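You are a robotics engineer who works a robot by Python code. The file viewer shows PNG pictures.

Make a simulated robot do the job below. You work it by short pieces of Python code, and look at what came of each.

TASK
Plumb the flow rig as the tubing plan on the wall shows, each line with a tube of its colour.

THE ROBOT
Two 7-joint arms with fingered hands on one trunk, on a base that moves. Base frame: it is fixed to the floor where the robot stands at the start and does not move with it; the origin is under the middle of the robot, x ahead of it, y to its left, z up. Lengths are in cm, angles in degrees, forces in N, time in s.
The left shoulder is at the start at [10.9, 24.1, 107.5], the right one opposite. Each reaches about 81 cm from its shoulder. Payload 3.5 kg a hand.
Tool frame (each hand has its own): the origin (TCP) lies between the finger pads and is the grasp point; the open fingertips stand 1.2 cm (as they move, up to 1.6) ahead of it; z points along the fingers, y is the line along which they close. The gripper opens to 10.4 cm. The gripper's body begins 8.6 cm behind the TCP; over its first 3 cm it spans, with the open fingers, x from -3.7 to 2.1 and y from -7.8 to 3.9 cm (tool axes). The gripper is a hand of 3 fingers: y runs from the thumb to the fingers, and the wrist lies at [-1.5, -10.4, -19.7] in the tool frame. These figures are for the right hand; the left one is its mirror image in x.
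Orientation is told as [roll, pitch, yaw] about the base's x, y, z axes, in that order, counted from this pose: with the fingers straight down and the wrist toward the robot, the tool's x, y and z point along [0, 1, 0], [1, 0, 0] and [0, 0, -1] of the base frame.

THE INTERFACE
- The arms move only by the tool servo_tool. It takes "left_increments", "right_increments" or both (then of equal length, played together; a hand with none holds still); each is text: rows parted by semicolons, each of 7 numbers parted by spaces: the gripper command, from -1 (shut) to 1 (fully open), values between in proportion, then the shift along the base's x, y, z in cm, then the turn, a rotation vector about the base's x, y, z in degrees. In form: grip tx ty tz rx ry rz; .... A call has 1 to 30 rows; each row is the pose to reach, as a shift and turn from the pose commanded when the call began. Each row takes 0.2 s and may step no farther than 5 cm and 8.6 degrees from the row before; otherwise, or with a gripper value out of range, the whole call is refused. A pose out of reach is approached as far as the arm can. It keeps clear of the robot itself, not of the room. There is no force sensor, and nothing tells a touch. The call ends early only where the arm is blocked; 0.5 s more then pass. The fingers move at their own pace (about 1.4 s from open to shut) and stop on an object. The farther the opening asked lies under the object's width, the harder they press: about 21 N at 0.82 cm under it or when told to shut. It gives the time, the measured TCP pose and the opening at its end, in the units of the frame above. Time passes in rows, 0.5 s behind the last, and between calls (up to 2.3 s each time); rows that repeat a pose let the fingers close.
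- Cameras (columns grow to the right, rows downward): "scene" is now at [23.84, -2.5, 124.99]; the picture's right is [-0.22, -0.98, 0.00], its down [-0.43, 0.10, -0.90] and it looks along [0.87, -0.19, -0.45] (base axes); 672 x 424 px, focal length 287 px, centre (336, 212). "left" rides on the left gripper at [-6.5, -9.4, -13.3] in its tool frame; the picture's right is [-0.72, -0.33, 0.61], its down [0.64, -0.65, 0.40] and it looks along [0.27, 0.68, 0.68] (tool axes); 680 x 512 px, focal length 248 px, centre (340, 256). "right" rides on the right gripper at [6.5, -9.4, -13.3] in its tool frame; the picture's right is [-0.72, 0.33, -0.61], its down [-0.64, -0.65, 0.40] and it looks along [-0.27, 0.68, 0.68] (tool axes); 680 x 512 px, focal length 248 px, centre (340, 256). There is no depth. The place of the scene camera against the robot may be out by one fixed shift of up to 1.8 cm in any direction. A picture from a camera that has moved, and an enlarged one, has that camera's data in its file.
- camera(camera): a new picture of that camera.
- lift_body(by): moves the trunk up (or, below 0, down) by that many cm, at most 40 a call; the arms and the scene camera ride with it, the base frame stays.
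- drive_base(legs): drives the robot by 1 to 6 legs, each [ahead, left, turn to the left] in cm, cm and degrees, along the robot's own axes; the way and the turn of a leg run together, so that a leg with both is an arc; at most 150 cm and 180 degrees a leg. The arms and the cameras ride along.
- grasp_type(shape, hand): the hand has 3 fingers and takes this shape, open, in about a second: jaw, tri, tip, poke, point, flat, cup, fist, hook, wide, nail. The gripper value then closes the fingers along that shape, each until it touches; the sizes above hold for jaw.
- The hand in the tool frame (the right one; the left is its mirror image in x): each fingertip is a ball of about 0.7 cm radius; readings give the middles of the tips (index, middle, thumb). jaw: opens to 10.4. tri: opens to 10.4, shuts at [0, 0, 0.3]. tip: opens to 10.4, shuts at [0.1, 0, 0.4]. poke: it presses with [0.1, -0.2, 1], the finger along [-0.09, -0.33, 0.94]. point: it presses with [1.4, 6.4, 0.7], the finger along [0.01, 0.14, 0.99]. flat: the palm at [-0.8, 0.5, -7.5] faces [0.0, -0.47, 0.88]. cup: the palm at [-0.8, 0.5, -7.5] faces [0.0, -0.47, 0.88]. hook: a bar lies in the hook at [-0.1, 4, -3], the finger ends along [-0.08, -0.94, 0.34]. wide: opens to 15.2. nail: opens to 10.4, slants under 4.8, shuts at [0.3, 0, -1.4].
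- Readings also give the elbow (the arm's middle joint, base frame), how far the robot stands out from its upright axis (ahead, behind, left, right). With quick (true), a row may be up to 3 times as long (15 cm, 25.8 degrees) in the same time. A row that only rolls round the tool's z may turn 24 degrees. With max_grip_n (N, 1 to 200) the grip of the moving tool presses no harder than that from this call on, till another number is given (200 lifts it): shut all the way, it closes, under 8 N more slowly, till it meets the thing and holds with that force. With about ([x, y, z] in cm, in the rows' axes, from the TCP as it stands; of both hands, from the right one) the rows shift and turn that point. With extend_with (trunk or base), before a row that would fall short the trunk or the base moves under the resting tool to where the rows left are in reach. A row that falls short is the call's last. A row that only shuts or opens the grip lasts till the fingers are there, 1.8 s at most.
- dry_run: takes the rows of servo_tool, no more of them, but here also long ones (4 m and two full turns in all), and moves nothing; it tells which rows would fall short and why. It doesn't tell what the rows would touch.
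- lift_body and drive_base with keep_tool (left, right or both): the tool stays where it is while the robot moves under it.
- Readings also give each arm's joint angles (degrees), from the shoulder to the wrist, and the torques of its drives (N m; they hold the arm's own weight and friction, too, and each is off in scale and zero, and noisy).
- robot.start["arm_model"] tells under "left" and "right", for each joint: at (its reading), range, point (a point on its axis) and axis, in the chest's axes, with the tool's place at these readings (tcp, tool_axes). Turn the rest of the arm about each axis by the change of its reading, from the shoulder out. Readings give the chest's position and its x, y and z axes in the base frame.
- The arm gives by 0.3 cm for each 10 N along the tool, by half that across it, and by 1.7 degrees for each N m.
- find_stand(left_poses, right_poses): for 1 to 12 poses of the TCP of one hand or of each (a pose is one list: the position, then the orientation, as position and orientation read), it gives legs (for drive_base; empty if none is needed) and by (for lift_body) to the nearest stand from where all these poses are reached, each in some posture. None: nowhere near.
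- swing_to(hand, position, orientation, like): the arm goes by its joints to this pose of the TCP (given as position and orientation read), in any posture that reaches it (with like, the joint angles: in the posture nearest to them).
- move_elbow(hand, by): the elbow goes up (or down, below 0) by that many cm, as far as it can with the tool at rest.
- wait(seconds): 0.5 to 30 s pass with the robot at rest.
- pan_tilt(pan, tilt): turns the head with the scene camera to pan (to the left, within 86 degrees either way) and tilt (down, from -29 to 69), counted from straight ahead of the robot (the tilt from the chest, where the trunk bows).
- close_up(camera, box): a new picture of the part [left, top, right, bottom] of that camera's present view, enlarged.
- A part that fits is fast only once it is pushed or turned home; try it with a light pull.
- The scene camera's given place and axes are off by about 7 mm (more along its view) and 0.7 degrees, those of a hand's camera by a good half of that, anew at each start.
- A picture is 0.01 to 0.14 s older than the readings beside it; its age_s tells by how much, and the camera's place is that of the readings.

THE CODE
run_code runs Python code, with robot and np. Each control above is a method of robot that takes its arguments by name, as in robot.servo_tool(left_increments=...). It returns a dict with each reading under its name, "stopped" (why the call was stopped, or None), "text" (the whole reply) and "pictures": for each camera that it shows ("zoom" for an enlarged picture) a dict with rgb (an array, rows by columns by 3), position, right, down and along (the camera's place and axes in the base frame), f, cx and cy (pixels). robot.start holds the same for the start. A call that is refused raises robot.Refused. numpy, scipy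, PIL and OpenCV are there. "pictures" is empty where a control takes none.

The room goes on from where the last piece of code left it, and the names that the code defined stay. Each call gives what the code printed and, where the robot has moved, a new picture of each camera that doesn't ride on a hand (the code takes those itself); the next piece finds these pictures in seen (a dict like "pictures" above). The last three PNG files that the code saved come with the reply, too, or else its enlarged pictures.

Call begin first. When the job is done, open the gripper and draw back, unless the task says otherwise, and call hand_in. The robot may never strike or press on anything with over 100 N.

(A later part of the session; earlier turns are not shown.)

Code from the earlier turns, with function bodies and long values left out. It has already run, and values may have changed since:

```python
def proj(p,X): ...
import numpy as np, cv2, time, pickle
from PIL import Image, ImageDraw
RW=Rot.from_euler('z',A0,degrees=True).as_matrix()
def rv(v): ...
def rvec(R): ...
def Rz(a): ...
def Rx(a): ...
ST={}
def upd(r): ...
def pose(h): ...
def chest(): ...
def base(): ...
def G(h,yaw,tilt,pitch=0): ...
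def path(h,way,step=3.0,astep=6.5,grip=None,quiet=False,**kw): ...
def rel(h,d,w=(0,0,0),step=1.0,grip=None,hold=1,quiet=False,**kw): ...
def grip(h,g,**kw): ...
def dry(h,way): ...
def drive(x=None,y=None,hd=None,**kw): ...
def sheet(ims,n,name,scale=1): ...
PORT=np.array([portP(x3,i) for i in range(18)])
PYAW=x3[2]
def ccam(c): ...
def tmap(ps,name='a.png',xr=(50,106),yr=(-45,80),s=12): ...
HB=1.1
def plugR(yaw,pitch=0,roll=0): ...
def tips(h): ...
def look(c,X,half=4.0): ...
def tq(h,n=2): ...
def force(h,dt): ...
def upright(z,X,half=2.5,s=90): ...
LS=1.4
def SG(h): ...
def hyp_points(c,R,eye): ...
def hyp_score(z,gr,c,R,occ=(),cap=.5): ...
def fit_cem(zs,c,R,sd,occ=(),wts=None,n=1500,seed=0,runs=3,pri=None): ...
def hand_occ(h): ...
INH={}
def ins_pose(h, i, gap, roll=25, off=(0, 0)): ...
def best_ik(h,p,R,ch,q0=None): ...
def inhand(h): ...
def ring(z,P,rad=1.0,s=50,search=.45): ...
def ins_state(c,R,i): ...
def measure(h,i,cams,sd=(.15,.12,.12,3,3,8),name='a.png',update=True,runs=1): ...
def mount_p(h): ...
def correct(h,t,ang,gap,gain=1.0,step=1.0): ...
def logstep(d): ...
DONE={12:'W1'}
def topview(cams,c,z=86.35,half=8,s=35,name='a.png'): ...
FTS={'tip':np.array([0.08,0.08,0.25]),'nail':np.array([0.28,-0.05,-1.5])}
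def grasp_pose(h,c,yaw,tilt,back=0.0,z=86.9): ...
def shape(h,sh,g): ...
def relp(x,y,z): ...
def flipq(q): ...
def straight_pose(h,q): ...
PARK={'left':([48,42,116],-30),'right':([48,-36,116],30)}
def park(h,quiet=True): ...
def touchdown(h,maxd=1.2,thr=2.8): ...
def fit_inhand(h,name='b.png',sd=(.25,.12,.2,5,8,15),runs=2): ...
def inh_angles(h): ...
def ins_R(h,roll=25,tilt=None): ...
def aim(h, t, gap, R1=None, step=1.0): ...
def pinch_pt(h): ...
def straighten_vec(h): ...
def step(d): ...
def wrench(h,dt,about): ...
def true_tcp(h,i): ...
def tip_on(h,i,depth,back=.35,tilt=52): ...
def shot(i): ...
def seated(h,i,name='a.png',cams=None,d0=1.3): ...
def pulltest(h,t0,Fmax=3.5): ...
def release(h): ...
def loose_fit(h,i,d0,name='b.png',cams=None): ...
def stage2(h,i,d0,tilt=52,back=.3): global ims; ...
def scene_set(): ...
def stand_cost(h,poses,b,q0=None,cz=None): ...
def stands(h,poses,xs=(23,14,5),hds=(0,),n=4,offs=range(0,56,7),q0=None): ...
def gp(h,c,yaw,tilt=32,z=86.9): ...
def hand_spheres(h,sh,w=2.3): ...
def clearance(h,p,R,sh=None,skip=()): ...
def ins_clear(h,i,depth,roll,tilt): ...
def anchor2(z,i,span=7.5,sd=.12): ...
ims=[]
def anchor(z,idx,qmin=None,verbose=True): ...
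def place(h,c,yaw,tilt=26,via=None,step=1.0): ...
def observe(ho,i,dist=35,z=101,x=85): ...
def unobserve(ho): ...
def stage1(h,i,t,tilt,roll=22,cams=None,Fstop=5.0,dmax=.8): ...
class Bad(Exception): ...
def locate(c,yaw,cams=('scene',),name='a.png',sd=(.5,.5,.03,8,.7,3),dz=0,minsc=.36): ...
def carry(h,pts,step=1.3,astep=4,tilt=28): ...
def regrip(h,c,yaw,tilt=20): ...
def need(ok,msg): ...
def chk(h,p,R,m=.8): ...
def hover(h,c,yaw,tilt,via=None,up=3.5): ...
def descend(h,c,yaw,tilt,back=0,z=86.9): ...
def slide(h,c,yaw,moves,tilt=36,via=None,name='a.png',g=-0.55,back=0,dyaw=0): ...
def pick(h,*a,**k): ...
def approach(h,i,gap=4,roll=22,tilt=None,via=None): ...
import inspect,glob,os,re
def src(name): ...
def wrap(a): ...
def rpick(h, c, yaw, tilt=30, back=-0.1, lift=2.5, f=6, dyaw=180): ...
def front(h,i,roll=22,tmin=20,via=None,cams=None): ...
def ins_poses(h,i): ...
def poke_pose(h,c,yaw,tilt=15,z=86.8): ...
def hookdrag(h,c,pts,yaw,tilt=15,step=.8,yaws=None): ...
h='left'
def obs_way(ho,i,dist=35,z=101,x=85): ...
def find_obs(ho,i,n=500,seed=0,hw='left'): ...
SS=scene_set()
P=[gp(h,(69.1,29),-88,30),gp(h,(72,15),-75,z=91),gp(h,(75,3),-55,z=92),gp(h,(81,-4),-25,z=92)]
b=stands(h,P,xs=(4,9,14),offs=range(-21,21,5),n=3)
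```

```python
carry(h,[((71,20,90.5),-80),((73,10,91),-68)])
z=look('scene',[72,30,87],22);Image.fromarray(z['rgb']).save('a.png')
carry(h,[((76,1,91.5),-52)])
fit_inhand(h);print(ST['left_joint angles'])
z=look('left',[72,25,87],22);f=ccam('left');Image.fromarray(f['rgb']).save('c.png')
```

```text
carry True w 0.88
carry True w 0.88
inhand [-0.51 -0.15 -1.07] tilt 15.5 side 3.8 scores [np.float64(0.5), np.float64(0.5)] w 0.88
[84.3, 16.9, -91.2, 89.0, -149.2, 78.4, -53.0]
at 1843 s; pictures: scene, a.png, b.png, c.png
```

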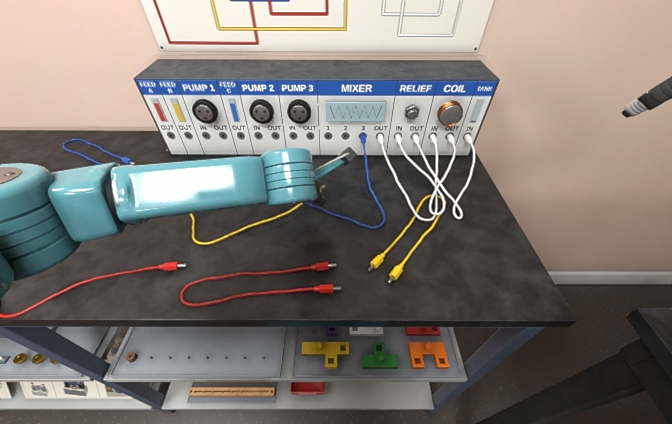

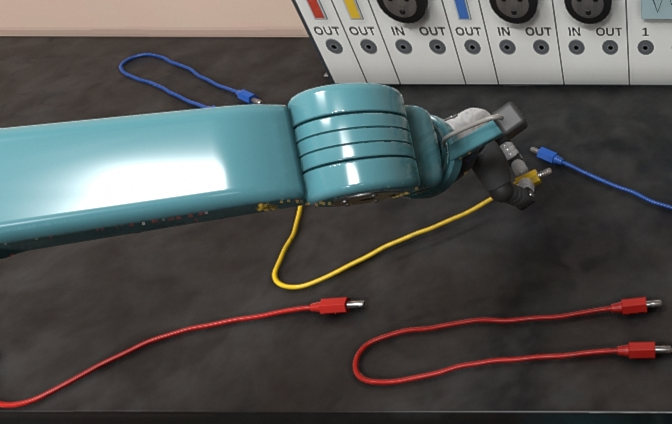

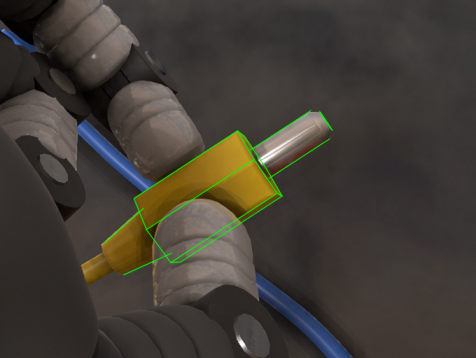

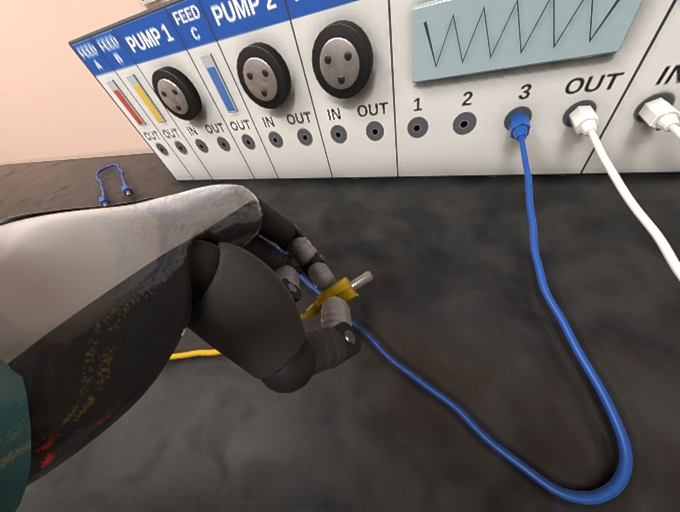

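```python
code='''
def stage1b(h,i,t,tilt,roll=25,cams=None,Fstop=5.0,dmax=.8,gap=1.7,offs=((0,0),(0,.15),(0,-.15),(.13,0),(-.13,0))):
    cams=cams or ('scene',h);A=Rz(PYAW)[:,0]
    def meas():
        T=[]
        for k in range(2): t,ang=measure(h,i,cams,sd=(.12,.1,.12,4,5,8),name='b.png');T.append(t)
        return np.mean(T,0)
    aim(h,t,gap,ins_R(h,roll,tilt));t=meas()
    if np.abs(t[1:]).max()>.15: aim(h,t,gap);t=meas()
    if np.abs(t[1:]).max()>.3 or abs(t[0]+gap)>.4: print('large offset, stop');return None
    L=[];inn=False
    def st(d):
        rel(h,d,quiet=True);F=force(h,tq(h,2)-t0);L.append('%.2f:%s'%(x,np.round(F,1)));return F
    for dy,dz in offs:
        p0=pose(h)[0];d=A*(-.3-t[0])-[0,t[1]-dy,t[2]-dz];rel(h,d,step=.5,quiet=True,hold=2)
        e=p0+d-pose(h)[0]
        if np.linalg.norm(e)>.06: rel(h,e*.9,quiet=True,hold=2)
        t0=tq(h,4)
        x=0.;F=st(A*.3);x=.17;F=st(A*.17)
        if F[0]>-2.6: x=.32;F=st(A*.15)
        if F[0]>-2.6: inn=True;break
        print('rim',dy,dz,' '.join(L));L=[];rel(h,-A*(x+gap),quiet=True,hold=2);t=meas()
        if np.abs(t[1:]).max()>.5 or abs(t[0]+gap)>.5: print('large offset, stop');return None
    if not inn: return None
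    d,Q=straighten_vec(h);n=int(np.ceil(np.linalg.norm(d)/.25)) if np.linalg.norm(d)>.15 else 0
    for k in range(n): x+=.05;F=st(d/n+A*.05)
    if n:
        c,Rp=inhand(h);P=pinch_pt(h);p,R=pose(h);INH[h]=(R.T@(P+Q@(c-P)-p),R.T@Q@Rp)
    while x<dmax+.1 and F[0]>-Fstop:
        x+=.17;F=st(A*.17+np.clip([0,F[1]*.02,F[2]*.02],-.07,.07))
    print(' '.join(L))
    if F[0]<-1.5: rel(h,A*F[0]/25,quiet=True)
    t,ang=measure(h,i,cams,sd=(.25,.1,.1,4,5,8),runs=1);print(inh_angles(h),ST[h+'_width'])
    return t[0]
'''
open('lib24.py','w').write(code);exec(code)
drive(17.5,-7.5,-22,keep_tool='left');print(pose(h)[0],ST['left_joint angles'])
carry(h,[((81,-3.5,91.5),-28)])
fit_inhand(h)
t,tl=front(h,10,roll=25)
```

```text
base [ 17.78  -7.6  -22.9 ] None
[76.35  0.18 89.84] [80.3, 62.1, -91.6, 126.3, -153.0, 86.7, -39.3]
carry True w 0.86
inhand [-0.51 -0.16 -1.11] tilt 19.4 side 6.7 scores [np.float64(0.53), np.float64(0.52)] w 0.86
q [90.1, 33.2, -86.6, 69.3, -119.9, 86.3, -24.3] w 0.79
tip [-4.1  -0.08  0.31] ang [-0.58  8.87] score 0.39 inhand [-0.46 -0.09 -0.95] moved [ 0.02 -0.11 -0.14  4.25  6.91 55.59]
(np.float64(12.414395098132152), np.float64(2.5956789085591585)) clear (0.58, 'tdip-plug11')
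at 1855 s; pictures: scene, b.png, a.png
```

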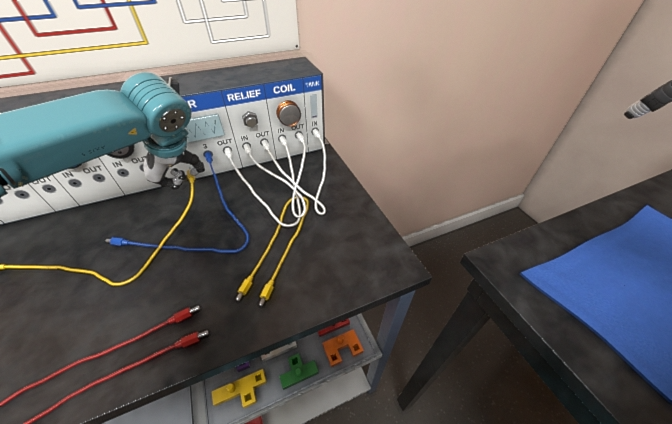

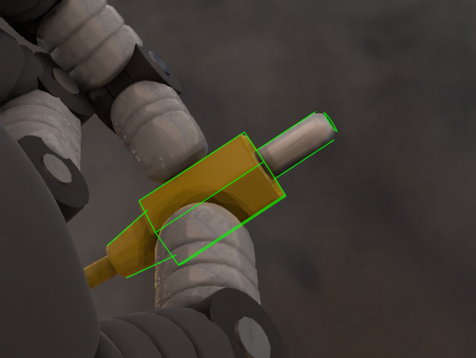

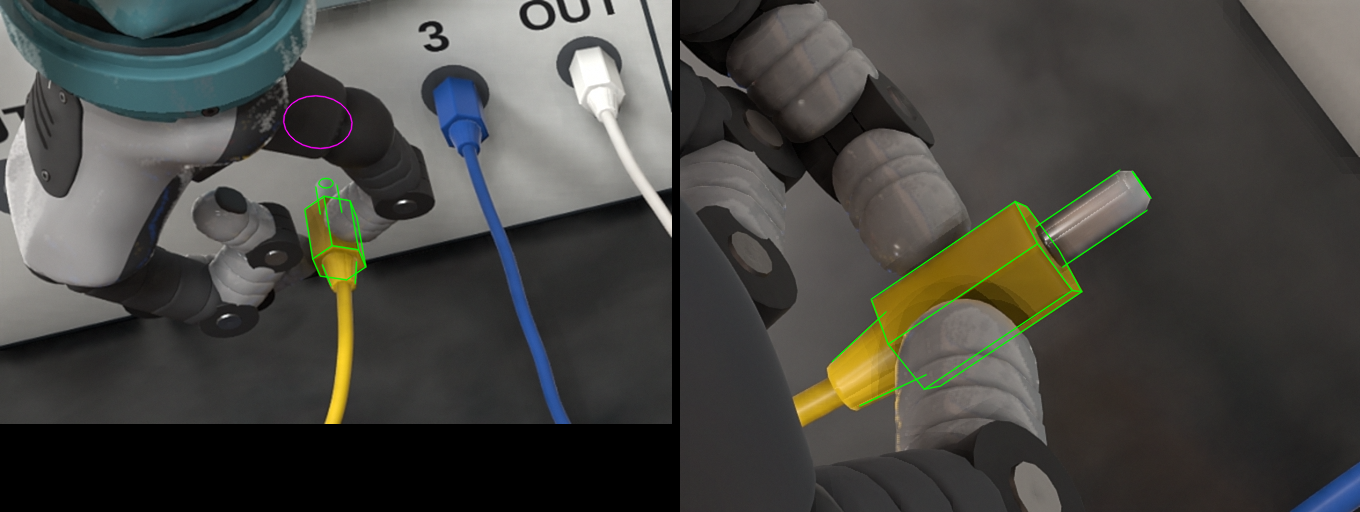

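```python
d=stage1b(h,10,t,20);print(d)
```

```text
tip [-1.78  0.01  0.08] ang [3.59 6.88] score 0.46 inhand [-0.48 -0.09 -0.9 ] moved [ 0.03 -0.04  0.03  0.03 -0.17 -0.47]
tip [-1.78  0.01  0.08] ang [3.63 6.9 ] score 0.46 inhand [-0.48 -0.09 -0.89] moved [ 0.   -0.    0.    0.02 -0.04 -0.1 ]
rim 0 0 0.00:[ 0.1 -0.1 -0. ] 0.17:[-0.2  0.3 -0.1] 0.32:[-3.1  0.1 -0.5]
tip [-1.65  0.14 -0.04] ang [7.06 7.42] score 0.47 inhand [-0.48 -0.13 -0.81] moved [ 0.01 -0.06  0.07  0.31 -3.49 -0.81]
tip [-1.64  0.14 -0.03] ang [6.97 7.48] score 0.47 inhand [-0.48 -0.13 -0.81] moved [ 0.    0.    0.    0.07  0.09 -0.01]
rim 0 0.15 0.00:[-3.5 -0.4 -0.3] 0.17:[-7.8  0.1 -0.7]
tip [-1.7  -0.11  0.4 ] ang [5.49 8.98] score 0.46 inhand [-0.37 -0.12 -0.82] moved [-0.11 -0.02 -0.02  1.61  1.52  2.03]
tip [-1.71 -0.1   0.4 ] ang [5.51 8.98] score 0.47 inhand [-0.36 -0.12 -0.83] moved [-0.01  0.01 -0.    0.   -0.02  0.02]
rim 0 -0.15 0.00:[-0.3 -0.1 -0.2] 0.17:[-2.3 -0.6  0.2] 0.32:[-6.3 -1.4 -0.6]
tip [-1.52  0.11 -0.12] ang [ 6.75 11.8 ] score 0.45 inhand [-0.34 -0.05 -0.79] moved [-0.01 -0.08 -0.04  2.68 -1.38 -3.79]
tip [-1.52  0.1  -0.1 ] ang [ 6.67 12.06] score 0.45 inhand [-0.34 -0.06 -0.79] moved [0.   0.01 0.01 0.26 0.08 1.  ]
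0.00:[ 0.   0.2 -0.2] 0.17:[ 0.2  0.  -0.2] 0.32:[-0.4  0.4  0.1] 0.37:[-2.4 -0.3 -0.6] 0.42:[-1.7 -1.2 -0.1] 0.47:[-3.1 -1.4 -0.3] 0.64:[-3.5 -0.3 -0.7] 0.81:[-2.2 -1.4  1.3] 0.98:[-3.  -2.1  0.9]
tip [0.25 0.05 0.01] ang [-1.57  0.12] score 0.23 inhand [ 0.09 -0.21 -0.71] moved [ -0.24  -0.11   0.2    0.24   1.55 -22.79]
(np.float64(20.62251397844534), np.float64(0.9593708638761841)) 0.55
0.2539645840470862
at 1894 s; pictures: scene, b.png, a.png
```

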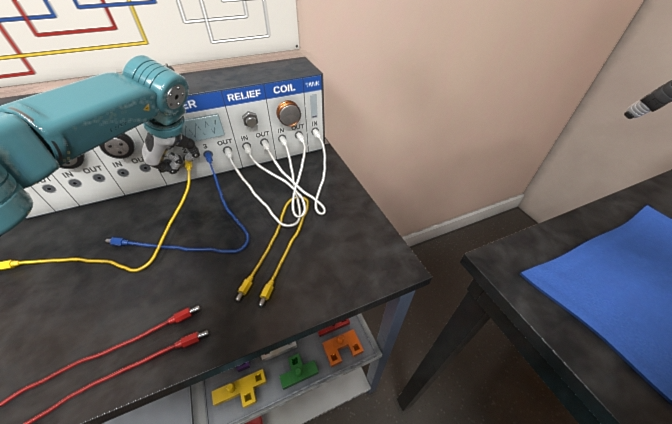

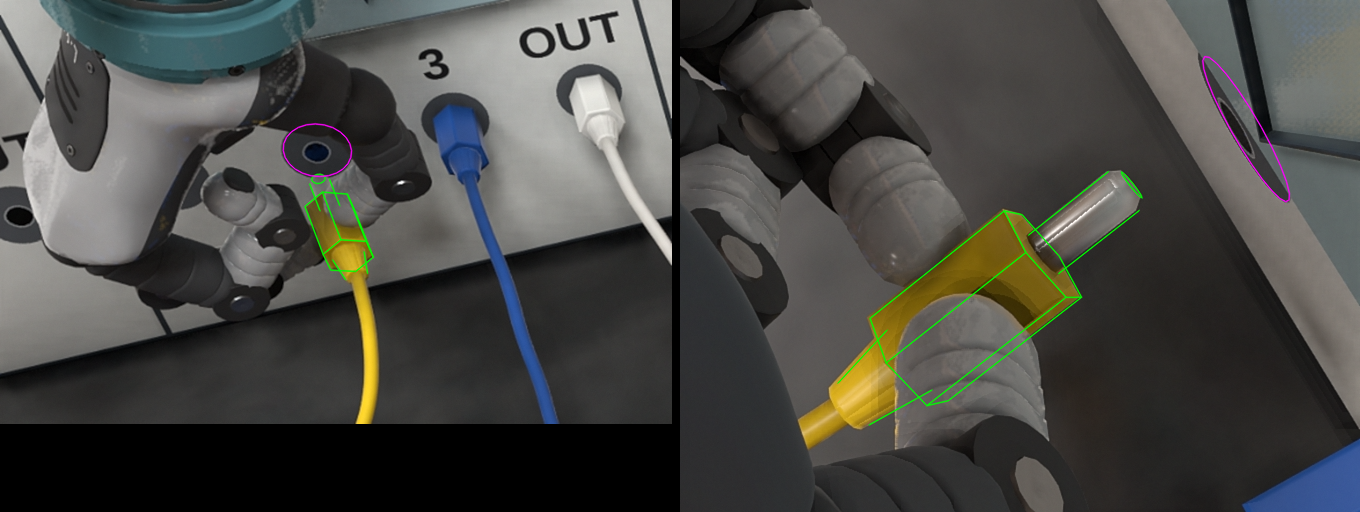

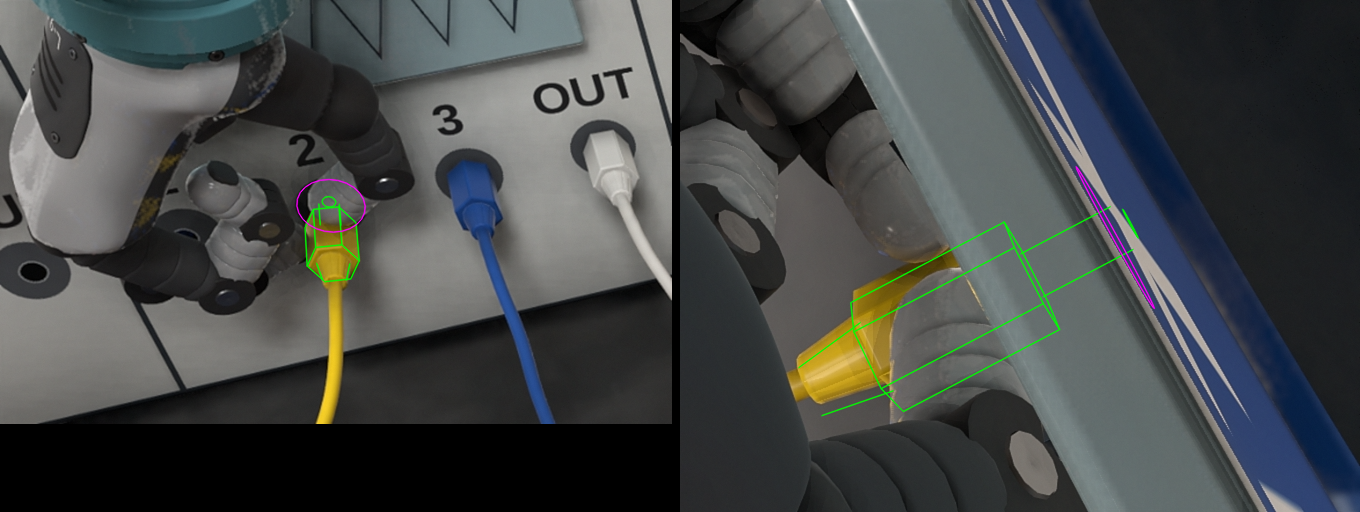

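```python
z=look('scene',PORT[10]-[2,0,0],2.2);Image.fromarray(z['rgb']).resize((1008,636),Image.LANCZOS).save('a.png')
f=ccam('right');Image.fromarray(f['rgb']).save('c.png');print(proj(f,PORT[10]),f['position'],ST['left_fingertips'],tips('left'),PORT[10])
OB=find_obs('right',10,n=6000)
```

```text
[-1631.67  1106.64] [ 45.47 -49.83 131.08] [[-0.4, 0.95, -1.28], [0.9, -0.19, -5.89], [-0.44, -1.28, -1.54]] [[94.96 -4.51 92.17]
 [92.1  -3.82 96.12]
 [94.83 -6.42 93.35]] [96.5  -5.88 92.08]
3.16 [ 83.8 -29.7 102. ] [  77.   15.  -80.   52. -156.  -31. -151.] (44, 40, 97, -59, array([-38.,  -2.]), 7)
3.17 [ 85.3 -32.  101.2] [  80.   14.  -83.   49. -155.  -26. -140.] (46, 41, 99, -51, array([-40.,  -7.]), 10)
3.17 [ 88.5 -31.4 103.1] [  85.    9.  -85.   46. -155.  -17. -152.] (48, 37, 100, -72, array([-39., -22.]), 8)
3.50 [ 82.9 -32.1  97.5] [  98.   17. -112.   61. -152.  -10. -120.] (43, 42, 101, -52, array([-24., -18.]), 9)
3.57 [ 84.7 -31.2 103.4] [  85.   15.  -90.   48. -155.  -29. -126.] (46, 41, 102, -38, array([-39.,   4.]), 9)
at 1894 s; pictures: a.png, c.png
```

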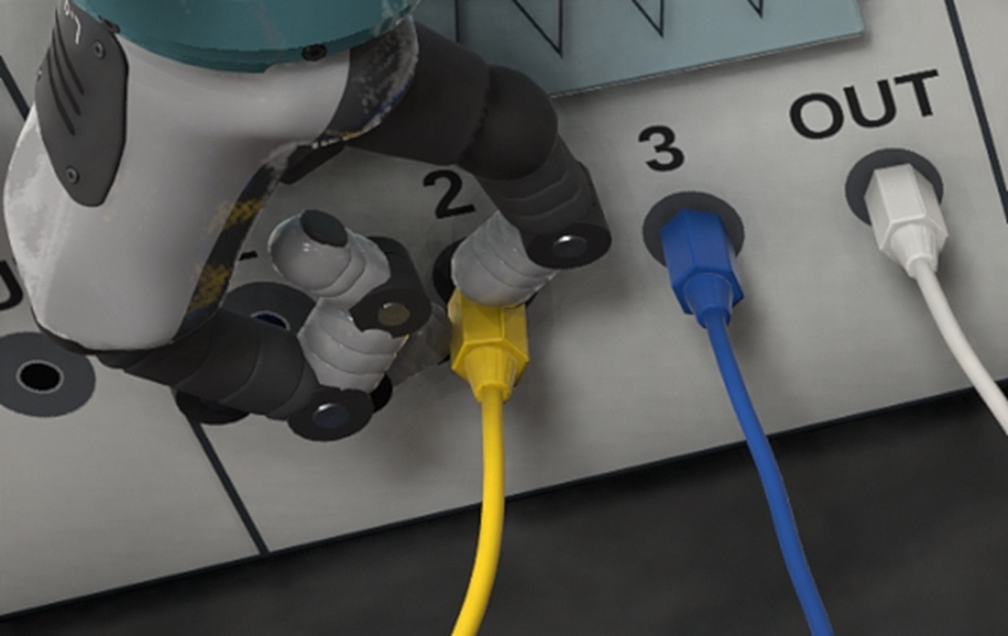

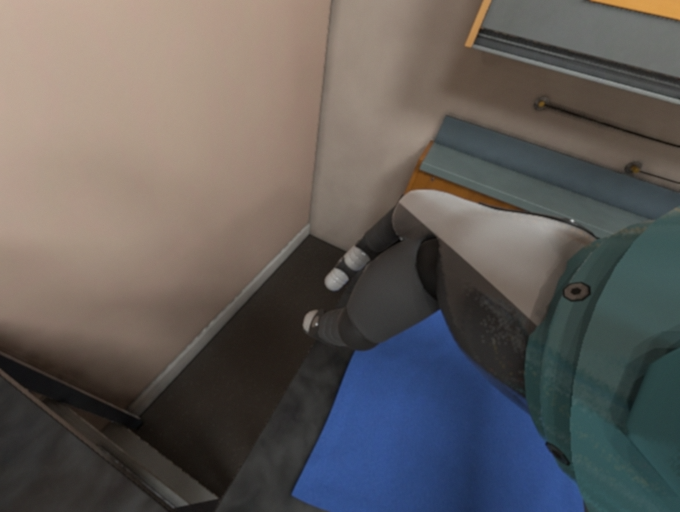

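```python
ho='right'
for k in range(4):
    cst,pO,RO,qO,info=OB[k]
    way=[(np.array([68,-46,112.]),G(ho,35,55)),(pO+[-8,-6,5],RO),(pO,RO)]
    print(k,np.round(RO.T,2).tolist(),dry(ho,way)[:260])
```

```text
0 [[-0.52, 0.8, -0.3], [0.2, 0.46, 0.87], [0.83, 0.39, -0.4]] every row is in reach
right fingertips at the last pose, as now bent (base frame): [[73.3, -50.8, 103.5], [68.1, -53.2, 103.8], [72.0, -52.3, 100.2]]
1 [[-0.51, 0.85, -0.16], [0.36, 0.38, 0.85], [0.78, 0.37, -0.5]] every row is in reach
right fingertips at the last pose, as now bent (base frame): [[74.4, -53.7, 102.6], [69.1, -55.8, 103.4], [72.6, -54.7, 99.4]]
2 [[-0.41, 0.81, -0.42], [0.35, 0.56, 0.75], [0.84, 0.16, -0.51]] every row is in reach
right fingertips at the last pose, as now bent (base frame): [[77.6, -53.7, 104.3], [72.2, -55.0, 105.6], [75.7, -55.4, 101.5]]
3 [[-0.53, 0.83, -0.16], [0.62, 0.51, 0.59], [0.57, 0.22, -0.79]] every row is in reach
right fingertips at the last pose, as now bent (base frame): [[72.5, -53.0, 98.3], [67.8, -54.8, 101.2], [69.6, -54.2, 96.1]]
at 1894 s; pictures: scene
```

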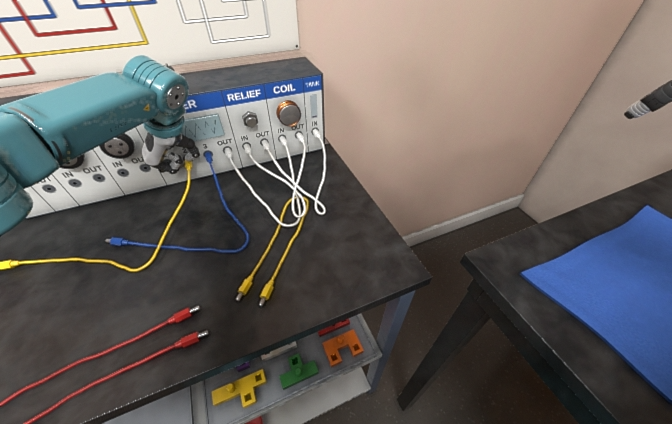

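```python
cst,pO,RO,qO,info=OB[1]
OBW=[(np.array([68,-46,112.]),G(ho,35,55)),(pO+[-8,-6,5],RO),(pO,RO)]
pl=pose('left')[0]
path(ho,OBW,step=2,astep=5);print(pose('left')[0]-pl,ST['left_width'],chest()[0])
t,ang=measure(h,10,('scene','right'),sd=(.25,.15,.2,5,6,12),runs=2,update=False)
z=look('right',PORT[10]-[2,0,0],2.2);Image.fromarray(z['rgb']).save('b.png')
```

```text
right p [ 85.32 -31.85 101.12] w 2.21 q [  82.   15.  -87.   50. -148.  -26. -144.] elb [ 40. -47. 109.]
["right joints allow a turn about the tool's z of: [50.0, -30.0]"]
  err 0.17 cm 0.2 deg
[ 0.02 -0.03  0.  ] 0.56 [ 22.61  -9.32 117.68]
tip [ 0.63  0.07 -0.01] ang [0.35 4.26] score 0.37 inhand [ 0.17 -0.13 -0.62] moved [-0.04 -0.11 -0.08  4.56 -0.18 -1.18]
at 1904 s; pictures: scene, a.png, b.png
```

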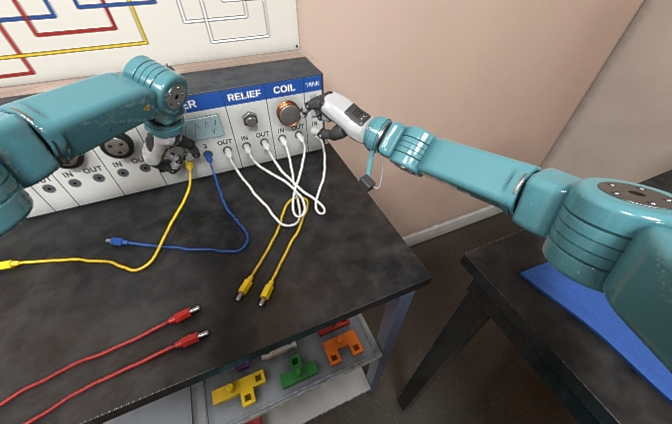

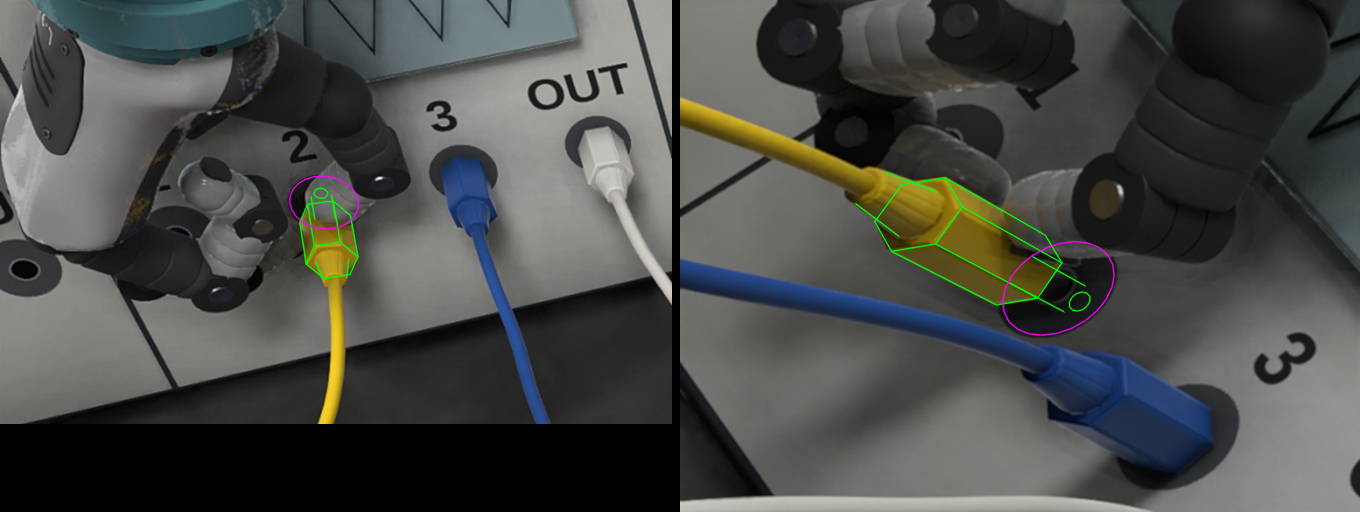

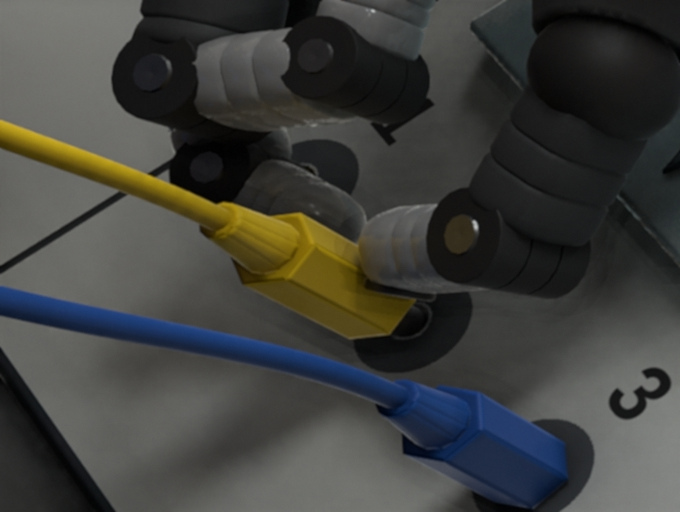

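```python
release(h); path(ho,[OBW[1],OBW[0]],quiet=True); ok=stage2(h,10,.6)
print(ok)
if ok: DONE[10]='Y1'
print(DONE)
```

```text
right p [ 71.56 -43.74 109.98] w 2.21 q [  53.   34.  -31.  109. -150.   46. -118.] elb [ 27. -55. 101.]
STOPPED stopped in row 15 (right hand): the arm was blocked; the commanded pose is now the measured one
["right joints allow a turn about the tool's z of: [350.0, -30.0]", 'stopped in row 15 (right hand): the arm was blocked; the commanded pose is now the measured one']
  err 4.67 cm 37.9 deg
loose: depth 0.58 [-0.03  0.05] [-2.05  4.94] score 0.48
off [ 0.1  -0.08 -0.05] [830, 0.251]
[ -8.    5.5 -10.1] w0.69 0.75:[-11.4   5.6 -10.2] 0.92:[-14.1   5.8  -9. ] 1.09:[-15.9   4.6  -8.6] 1.26:[-16.8   4.9  -7.8] w 0.71
port 10 depth 0.60 [0.02 0.07] [-1.39  1.25] score 0.24 [[839, 0.292]]
held False
False
{12: 'W1', 13: 'W2', 14: 'W3', 15: 'W1', 16: 'W2', 17: 'W3', 11: 'B1'}
at 1939 s; pictures: scene, b.png, c.png, a.png
```

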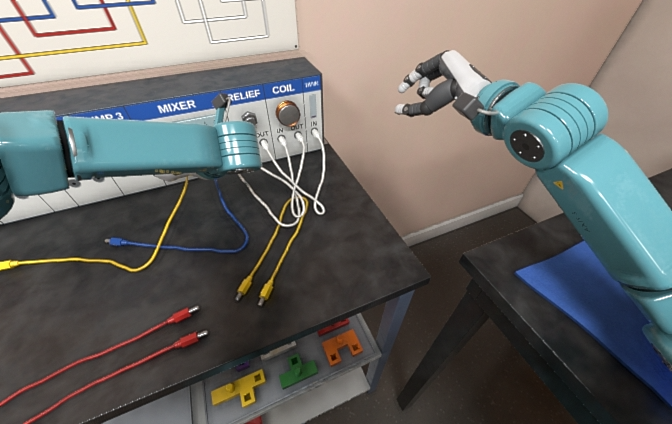

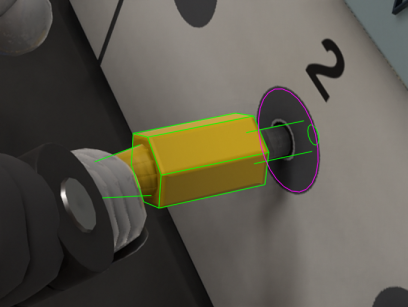

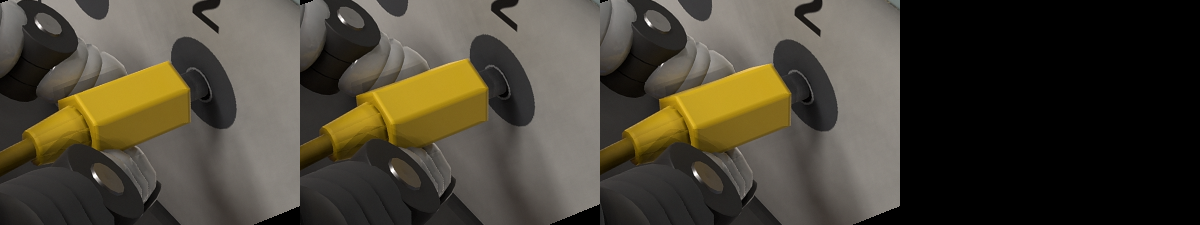

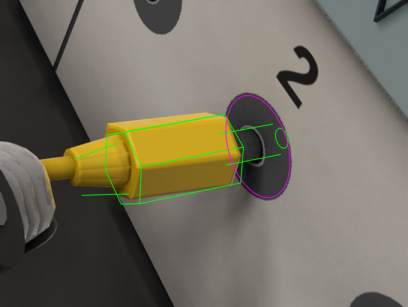

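```python
print(ST['right_elbow'],ST['right_joint torques'])
r=upd(robot.move_elbow(hand='right',by=12));print(r['stopped'],ST['right_joint angles'],RW.T@np.array(ST['right_elbow']),ST['right_joint torques'])
f=ccam('scene');Image.fromarray(f['rgb']).save('a.png')
```

```text
[10.85, -60.0, 100.35] [11.65, 3.2, 4.58, 2.82, -0.31, -0.71, 0.07]
None [80.2, 51.3, -70.5, 109.6, -162.7, 35.0, -78.4] [ 25.57 -60.64 111.23] [11.05, 1.54, 6.4, 0.6, -0.48, -0.46, 0.02]
at 1940 s; pictures: scene, a.png
```

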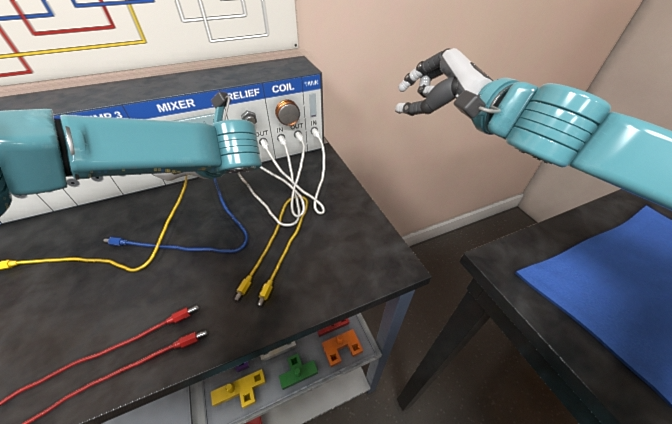

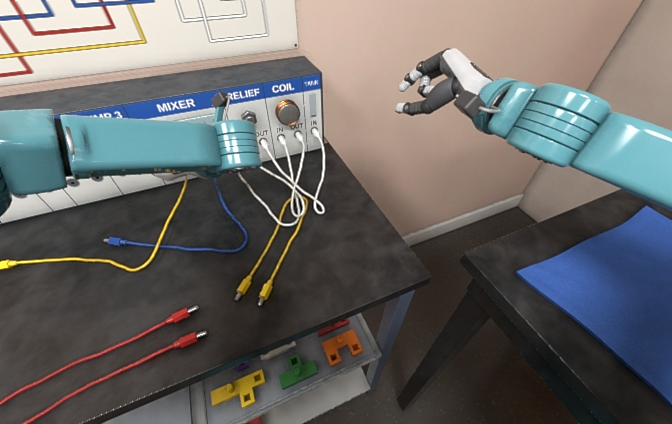

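```python
code='''
def elb(h): return RW.T@np.array(ST[h+'_elbow'])
def safe_path(h,way,zmin=110,seg=6,aseg=14):
    for p1,R1 in way:
        p0,R0=pose(h);w=rvec(R1@R0.T);n=max(1,int(np.ceil(max(np.linalg.norm(p1-p0)/seg,np.linalg.norm(w)/aseg))))
        for k in range(1,n+1):
            if elb(h)[2]<zmin+2: upd(robot.move_elbow(hand=h,by=5))
            need(elb(h)[2]>zmin-4,'elbow low')
            path(h,[(p0+(p1-p0)*k/n,rv(w*k/n)@R0)],quiet=True,step=2,astep=5)
            need(np.linalg.norm(pose(h)[0]-p0-(p1-p0)*k/n)<1.5,'short')
    print(h,'at',pose(h)[0],'elbow',elb(h),ST[h+'_joint angles'])
'''
open('lib25.py','w').write(code);exec(code)
upd(robot.move_elbow(hand='right',by=6))
p,y=PARK['right'];safe_path('right',[(np.array([66,-46,115.]),G('right',25,45)),(relp(*p),G('right',y+base()[2],30))],zmin=114)
upd(robot.pan_tilt(pan=-45,tilt=50));f=ccam('scene');Image.fromarray(f['rgb']).save('a.png')
upd(robot.pan_tilt(pan=0,tilt=45))
f=ccam('right');Image.fromarray(f['rgb']).save('b.png')
```

```text
right at [ 47.75 -59.29 115.98] elbow [ 12.12 -62.36 121.71] [120.7, 76.5, -82.4, 127.8, -113.3, 97.5, -65.3]
at 1954 s; pictures: scene, a.png, b.png
```

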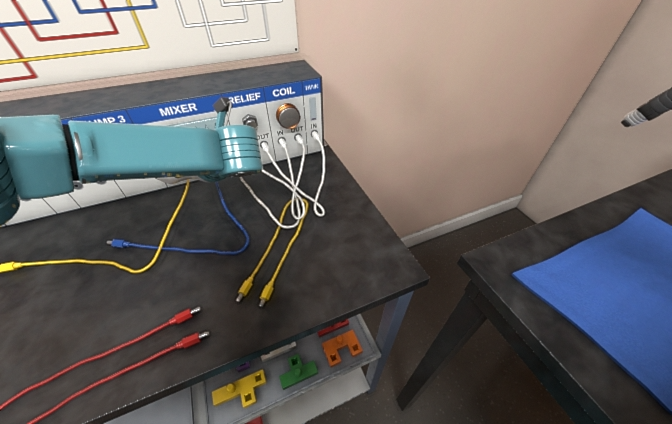

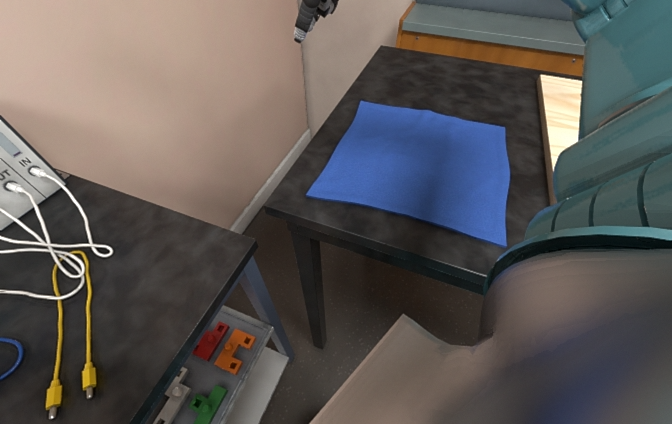

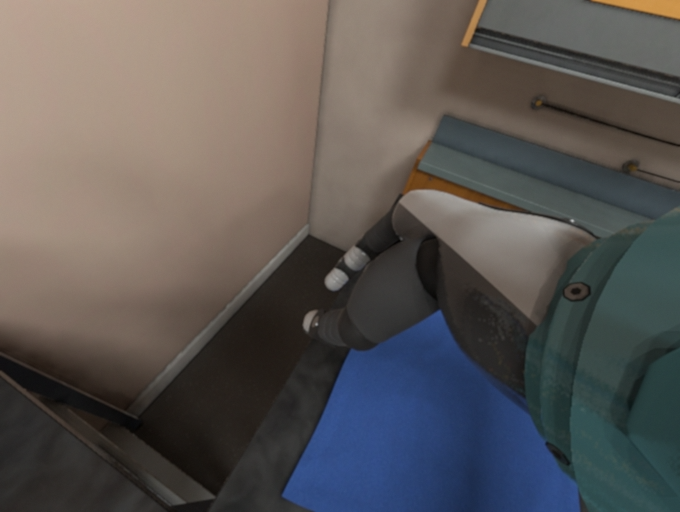

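```python
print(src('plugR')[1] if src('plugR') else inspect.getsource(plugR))
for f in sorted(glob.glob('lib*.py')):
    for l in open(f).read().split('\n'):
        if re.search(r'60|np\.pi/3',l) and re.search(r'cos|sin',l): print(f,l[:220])
c,Rp,d,sc=loose_fit(h,10,.6);print(Rp,pose(h)[0])
```

```text
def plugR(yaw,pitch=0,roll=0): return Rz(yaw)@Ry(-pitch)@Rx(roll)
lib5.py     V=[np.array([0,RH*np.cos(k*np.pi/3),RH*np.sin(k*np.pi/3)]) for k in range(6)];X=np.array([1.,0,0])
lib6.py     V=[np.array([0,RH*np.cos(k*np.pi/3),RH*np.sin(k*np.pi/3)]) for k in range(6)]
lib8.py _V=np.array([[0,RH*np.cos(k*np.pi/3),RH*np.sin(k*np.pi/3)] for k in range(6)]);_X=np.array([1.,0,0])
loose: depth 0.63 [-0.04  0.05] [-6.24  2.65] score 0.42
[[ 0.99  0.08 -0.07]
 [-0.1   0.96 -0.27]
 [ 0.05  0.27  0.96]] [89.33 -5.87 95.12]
at 1954 s; pictures: b.png
```

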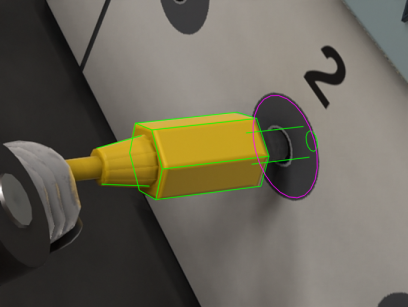

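```python
code='''
def flat_roll(Rp):
    v=Rz(-PYAW)@Rp[:,1];r=np.degrees(np.arctan2(v[2],v[1]));return (r+30+30)%60-30
def stage2b(h,i,d0,tilt=52,back=.3,fmax=17,gn=16):
    global ims
    A=Rz(PYAW)[:,0];c=PORT[i]+A*(d0-LS-HB)
    if pose(h)[0][0]>89.6 or pose(h)[0][2]<94.5: rel(h,[min(0,88-pose(h)[0][0]),0,max(0,95-pose(h)[0][2])],quiet=True)
    shape(h,'tip',-0.56)
    p,R=grasp_pose(h,c,PYAW,tilt,back,c[2])
    if not path(h,[(p+[-6,0,4.5],R),(p+[-3.5,0,2.8],R)],step=1.5,quiet=True): return False
    c,Rp,d,sc=loose_fit(h,i,d0)
    if sc<.2 or d<.15: print('plug not found in port');return False
    th=flat_roll(Rp)*SG(h)          # thumb up is positive
    if th<-24: th+=60
    th=float(np.clip(th,-16,26));print('roll',flat_roll(Rp)*SG(h),th)
    g=c-Rp[:,0]*back;R=Rz(PYAW)@Rx(th*SG(h))@G(h,0,tilt);U=Rz(PYAW)@Rx(th*SG(h))@np.array([0,0,1.])
    p=g-U*.03-R@(FTS['tip']*[SG(h),1,1]);chk(h,p,R,.25)
    q,u=true_tcp(h,i);rel(h,p+U*2.3-A*.4-q,rvec(R@pose(h)[1].T),quiet=True);rel(h,A*.4-U,step=.6,quiet=True,hold=2)
    q,u=true_tcp(h,i);rel(h,p-q,step=.5,quiet=True,hold=2)
    q,u=true_tcp(h,i);print('off',q-p,u)
    if np.linalg.norm(q-p)>.08: rel(h,p-q,quiet=True,hold=2)
    t0=tq(h,4);ims=[];L=[]
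    def shot(): ims.append(upright(look(h,PORT[i]-A*1.3,3),PORT[i]-A*1.3,3,50))
    grip(h,-1,max_grip_n=6,quiet=True);upd(robot.wait(seconds=.5))
    e=PORT[i]-g;e-=A*(e@A);rel(h,e*.9,quiet=True)
    grip(h,-1,max_grip_n=gn,quiet=True);upd(robot.wait(seconds=.5));F=force(h,tq(h,2)-t0);shot();L.append('%s w%.2f'%(np.round(F,1),ST[h+'_width']))
    for k in range(3):
        if np.abs(F[1:]).max()<2.5: break
        rel(h,np.clip([0,F[1]*.025,F[2]*.025],-.1,.1),quiet=True);F=force(h,tq(h,2)-t0);L.append('r%s'%np.round(F,1))
    x=d;ok=False
    for k in range(16):
        rel(h,A*.17+np.clip([0,F[1]*.02,F[2]*.02],-.07,.07),quiet=True);x+=.17;F=force(h,tq(h,2)-t0);L.append('%.2f:%s'%(x,np.round(F,1)))
        if k%3==2: shot()
        if ST[h+'_width']<.3: break
        if F[0]<-13.5 and x>1.3+13/20: ok=True;break
        if F[0]<-fmax: ok=x>1.75;break
    shot();print(' '.join(L),'w',ST[h+'_width']);sheet(ims,4,'c.png')
    held=pulltest(h,t0) if ok else False
    if not ok and F[0]<-3: rel(h,A*(F[0]+1)/23,quiet=True)
    release(h);d=seated(h,i)
    print('held',held);return held and d>1.2
'''
open('lib26.py','w').write(code);exec(code)
ok=stage2b(h,10,.63)
print(ok)
if ok: DONE[10]='Y1'
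```

```text
loose: depth 0.58 [-0.    0.03] [-4.21  0.42] score 0.44
roll 16.035625069962038 16.035625069962038
off [-0.09 -0.09  0.04] [786, 0.289]
[ 1.1  1.4 -0.5] w0.89 0.75:[-3.7  1.8 -1.3] 0.92:[-5.1  1.4 -1.1] 1.09:[-6.6  1.2 -0.9] 1.26:[-8.3  1.  -1.2] 1.43:[-10.5   0.5  -0.8] 1.60:[-13.2   1.5  -1.2] 1.77:[-11.1   0.2  -0.8] 1.94:[-11.7   0.2  -1.3] 2.11:[-15.3  -0.6  -1.4] w 0.93
pull [np.float64(-3.7), np.float64(-2.0), np.float64(2.1), np.float64(4.2)] back 1.04
port 10 depth 1.32 [ 0.07 -0.05] [-0.03 -1.32] score 0.37 [[801, 0.293]]
held True
True
at 1987 s; pictures: scene, b.png, c.png, a.png
```

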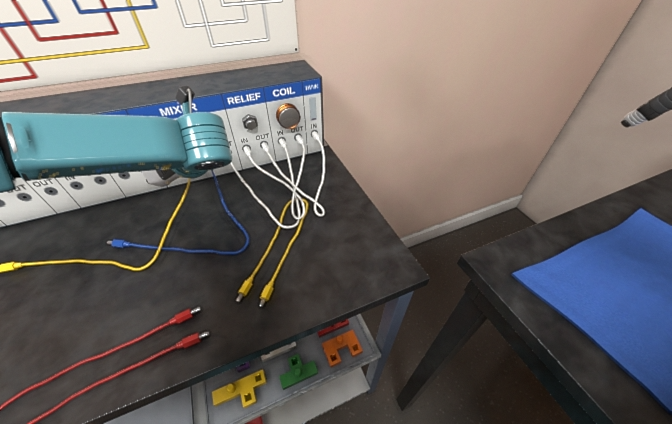

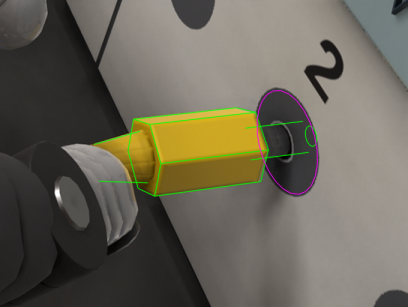

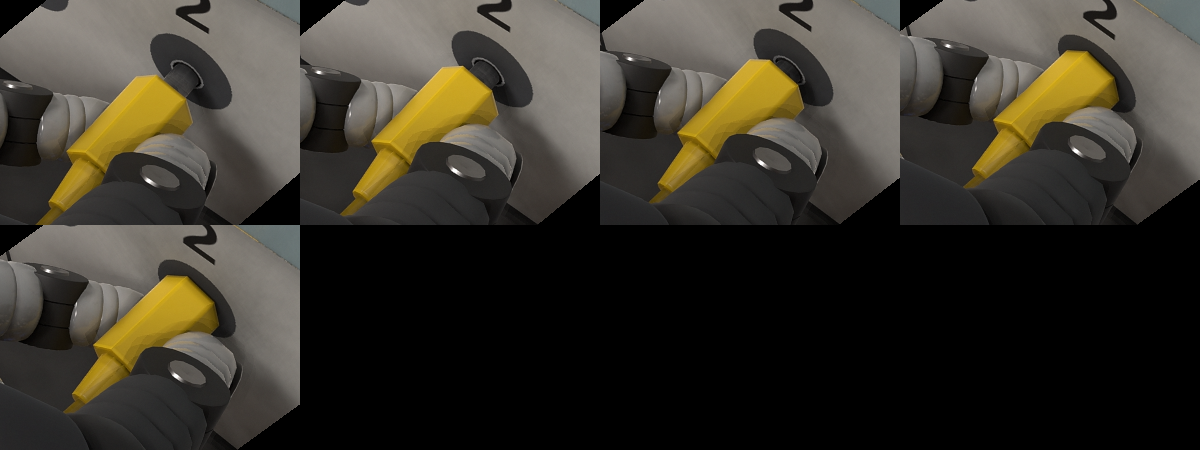

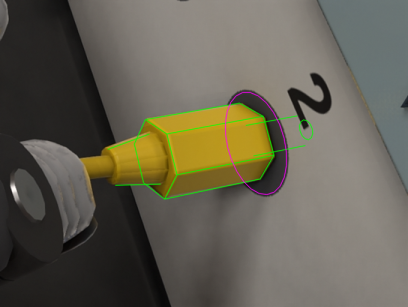

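```python
print(DONE)
path(h,[(pose(h)[0]+[-4,5,7],G(h,-10,36))],quiet=True);park(h)
drive(hd=0);drive(14,14,0)
SS=scene_set();tmap(SS,'a.png',(48,106),(-20,80),11)
```

```text
{12: 'W1', 13: 'W2', 14: 'W3', 15: 'W1', 16: 'W2', 17: 'W3', 11: 'B1', 10: 'Y1'}
base [17.3  -7.38  0.4 ] None
base [14.51 13.5  -0.2 ] None
at 1994 s; pictures: scene, a.png
```

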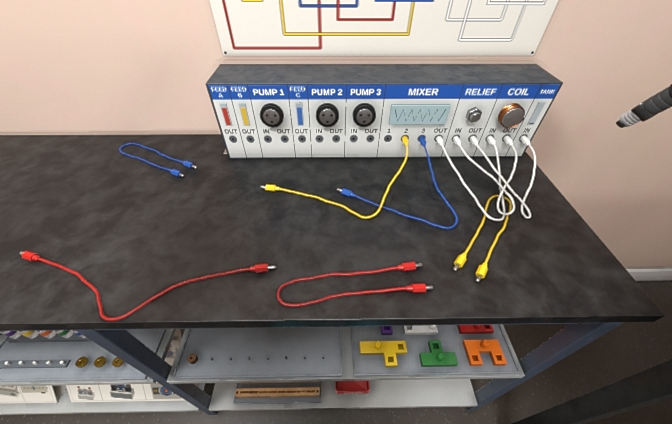

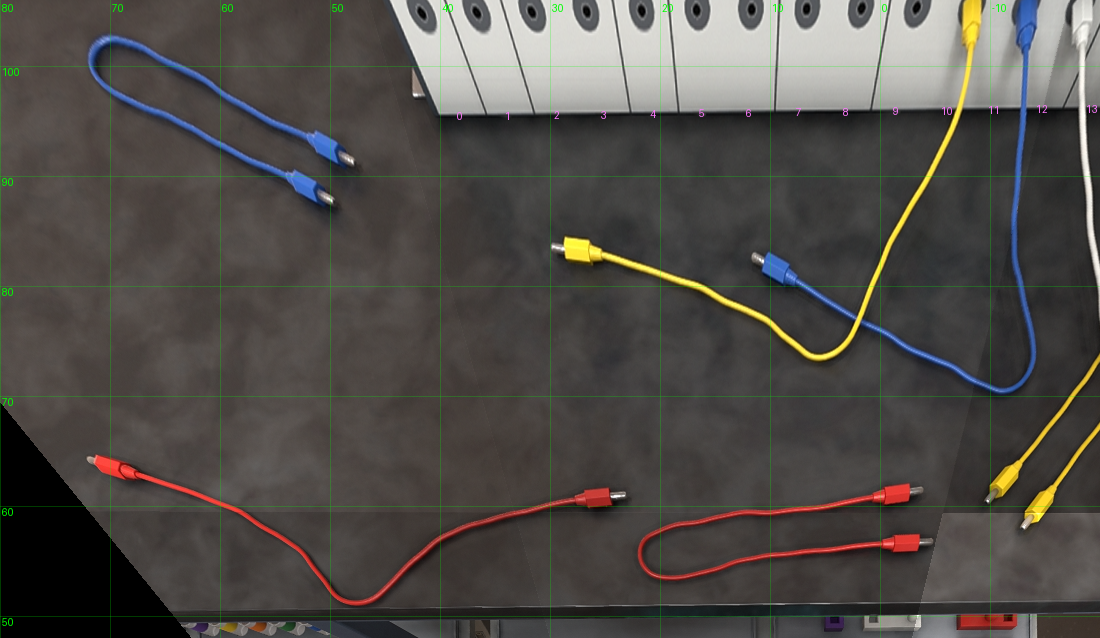

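```python
P=[gp(h,(61,25.5),-80,30),gp(h,(66,14),-62,z=91),gp(h,(73,4),-42,z=92)]
b=stands(h,P,xs=(0,4,9),offs=range(-21,21,5),n=3)
drive(*b)
pick(h,(61,25.6),-80,via=[(np.array([60,32,102.]),G(h,-65,30))])
grip(h,-1,max_grip_n=14,quiet=True);print(ST['left_joint angles'])
```

```text
0.06 (0, 0, 0) [[104, 50, -129, 90, -129, 14, -84], [95, 34, -106, 88, -141, 47, -60], [92, 2, -101, 51, -136, 61, -53]]
0.11 (4, 0, 0) [[103, 57, -126, 101, -141, 19, -76], [96, 39, -108, 100, -146, 52, -53], [93, 8, -102, 68, -140, 68, -45]]
0.14 (4, -4, 0) [[109, 60, -134, 96, -128, 11, -90], [94, 47, -106, 101, -145, 48, -59], [92, 17, -100, 75, -142, 68, -46]]
base [-0.52  1.22  0.8 ] None
plug [61.04 25.47 86.74] yaw,pitch [-84.59   0.36] score 0.53
touch cmd 85.25 z 85.55 [-2.98 -0.38  5.48]
dz 0.14 widths [1.06, 1.02, 1.02]
inhand [-0.29 -0.11 -1.18] tilt 25.5 side -1.0 scores [np.float64(0.5), np.float64(0.5)] w 1.02
[99.1, 51.5, -114.9, 86.4, -100.0, 19.6, -120.9]
at 2018 s; pictures: scene, a.png, b.png
```

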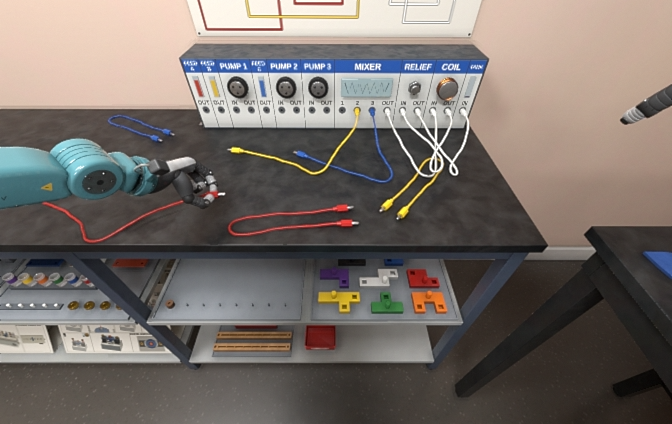

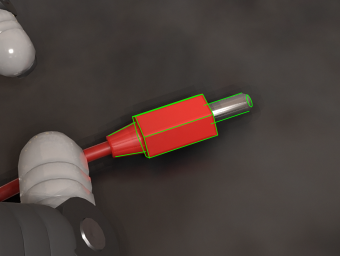

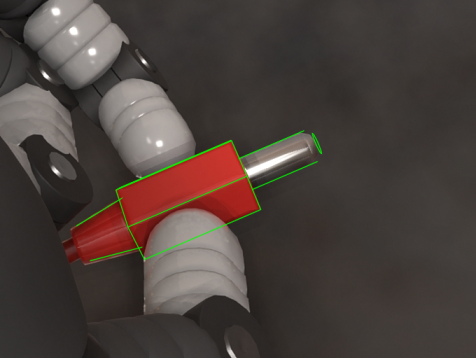

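```python
carry(h,[((65,18,90),-68),((69,9,90.3),-55)])
drive(12,-7,0,keep_tool='left')
carry(h,[((74,2.5,90.8),-42)])
z=look('scene',[65,25,87],25);Image.fromarray(z['rgb']).save('a.png')
fit_inhand(h);print(ST['left_joint angles'])
```

```text
carry True w 0.83
base [12.21 -6.83  0.  ] None
carry True w 0.7
inhand [-0.26 -0.14 -0.97] tilt 13.2 side 2.4 scores [np.float64(0.49), np.float64(0.49)] w 0.7
[90.0, 22.2, -100.9, 91.6, -144.5, 78.4, -40.6]
at 2028 s; pictures: scene, a.png, b.png
```

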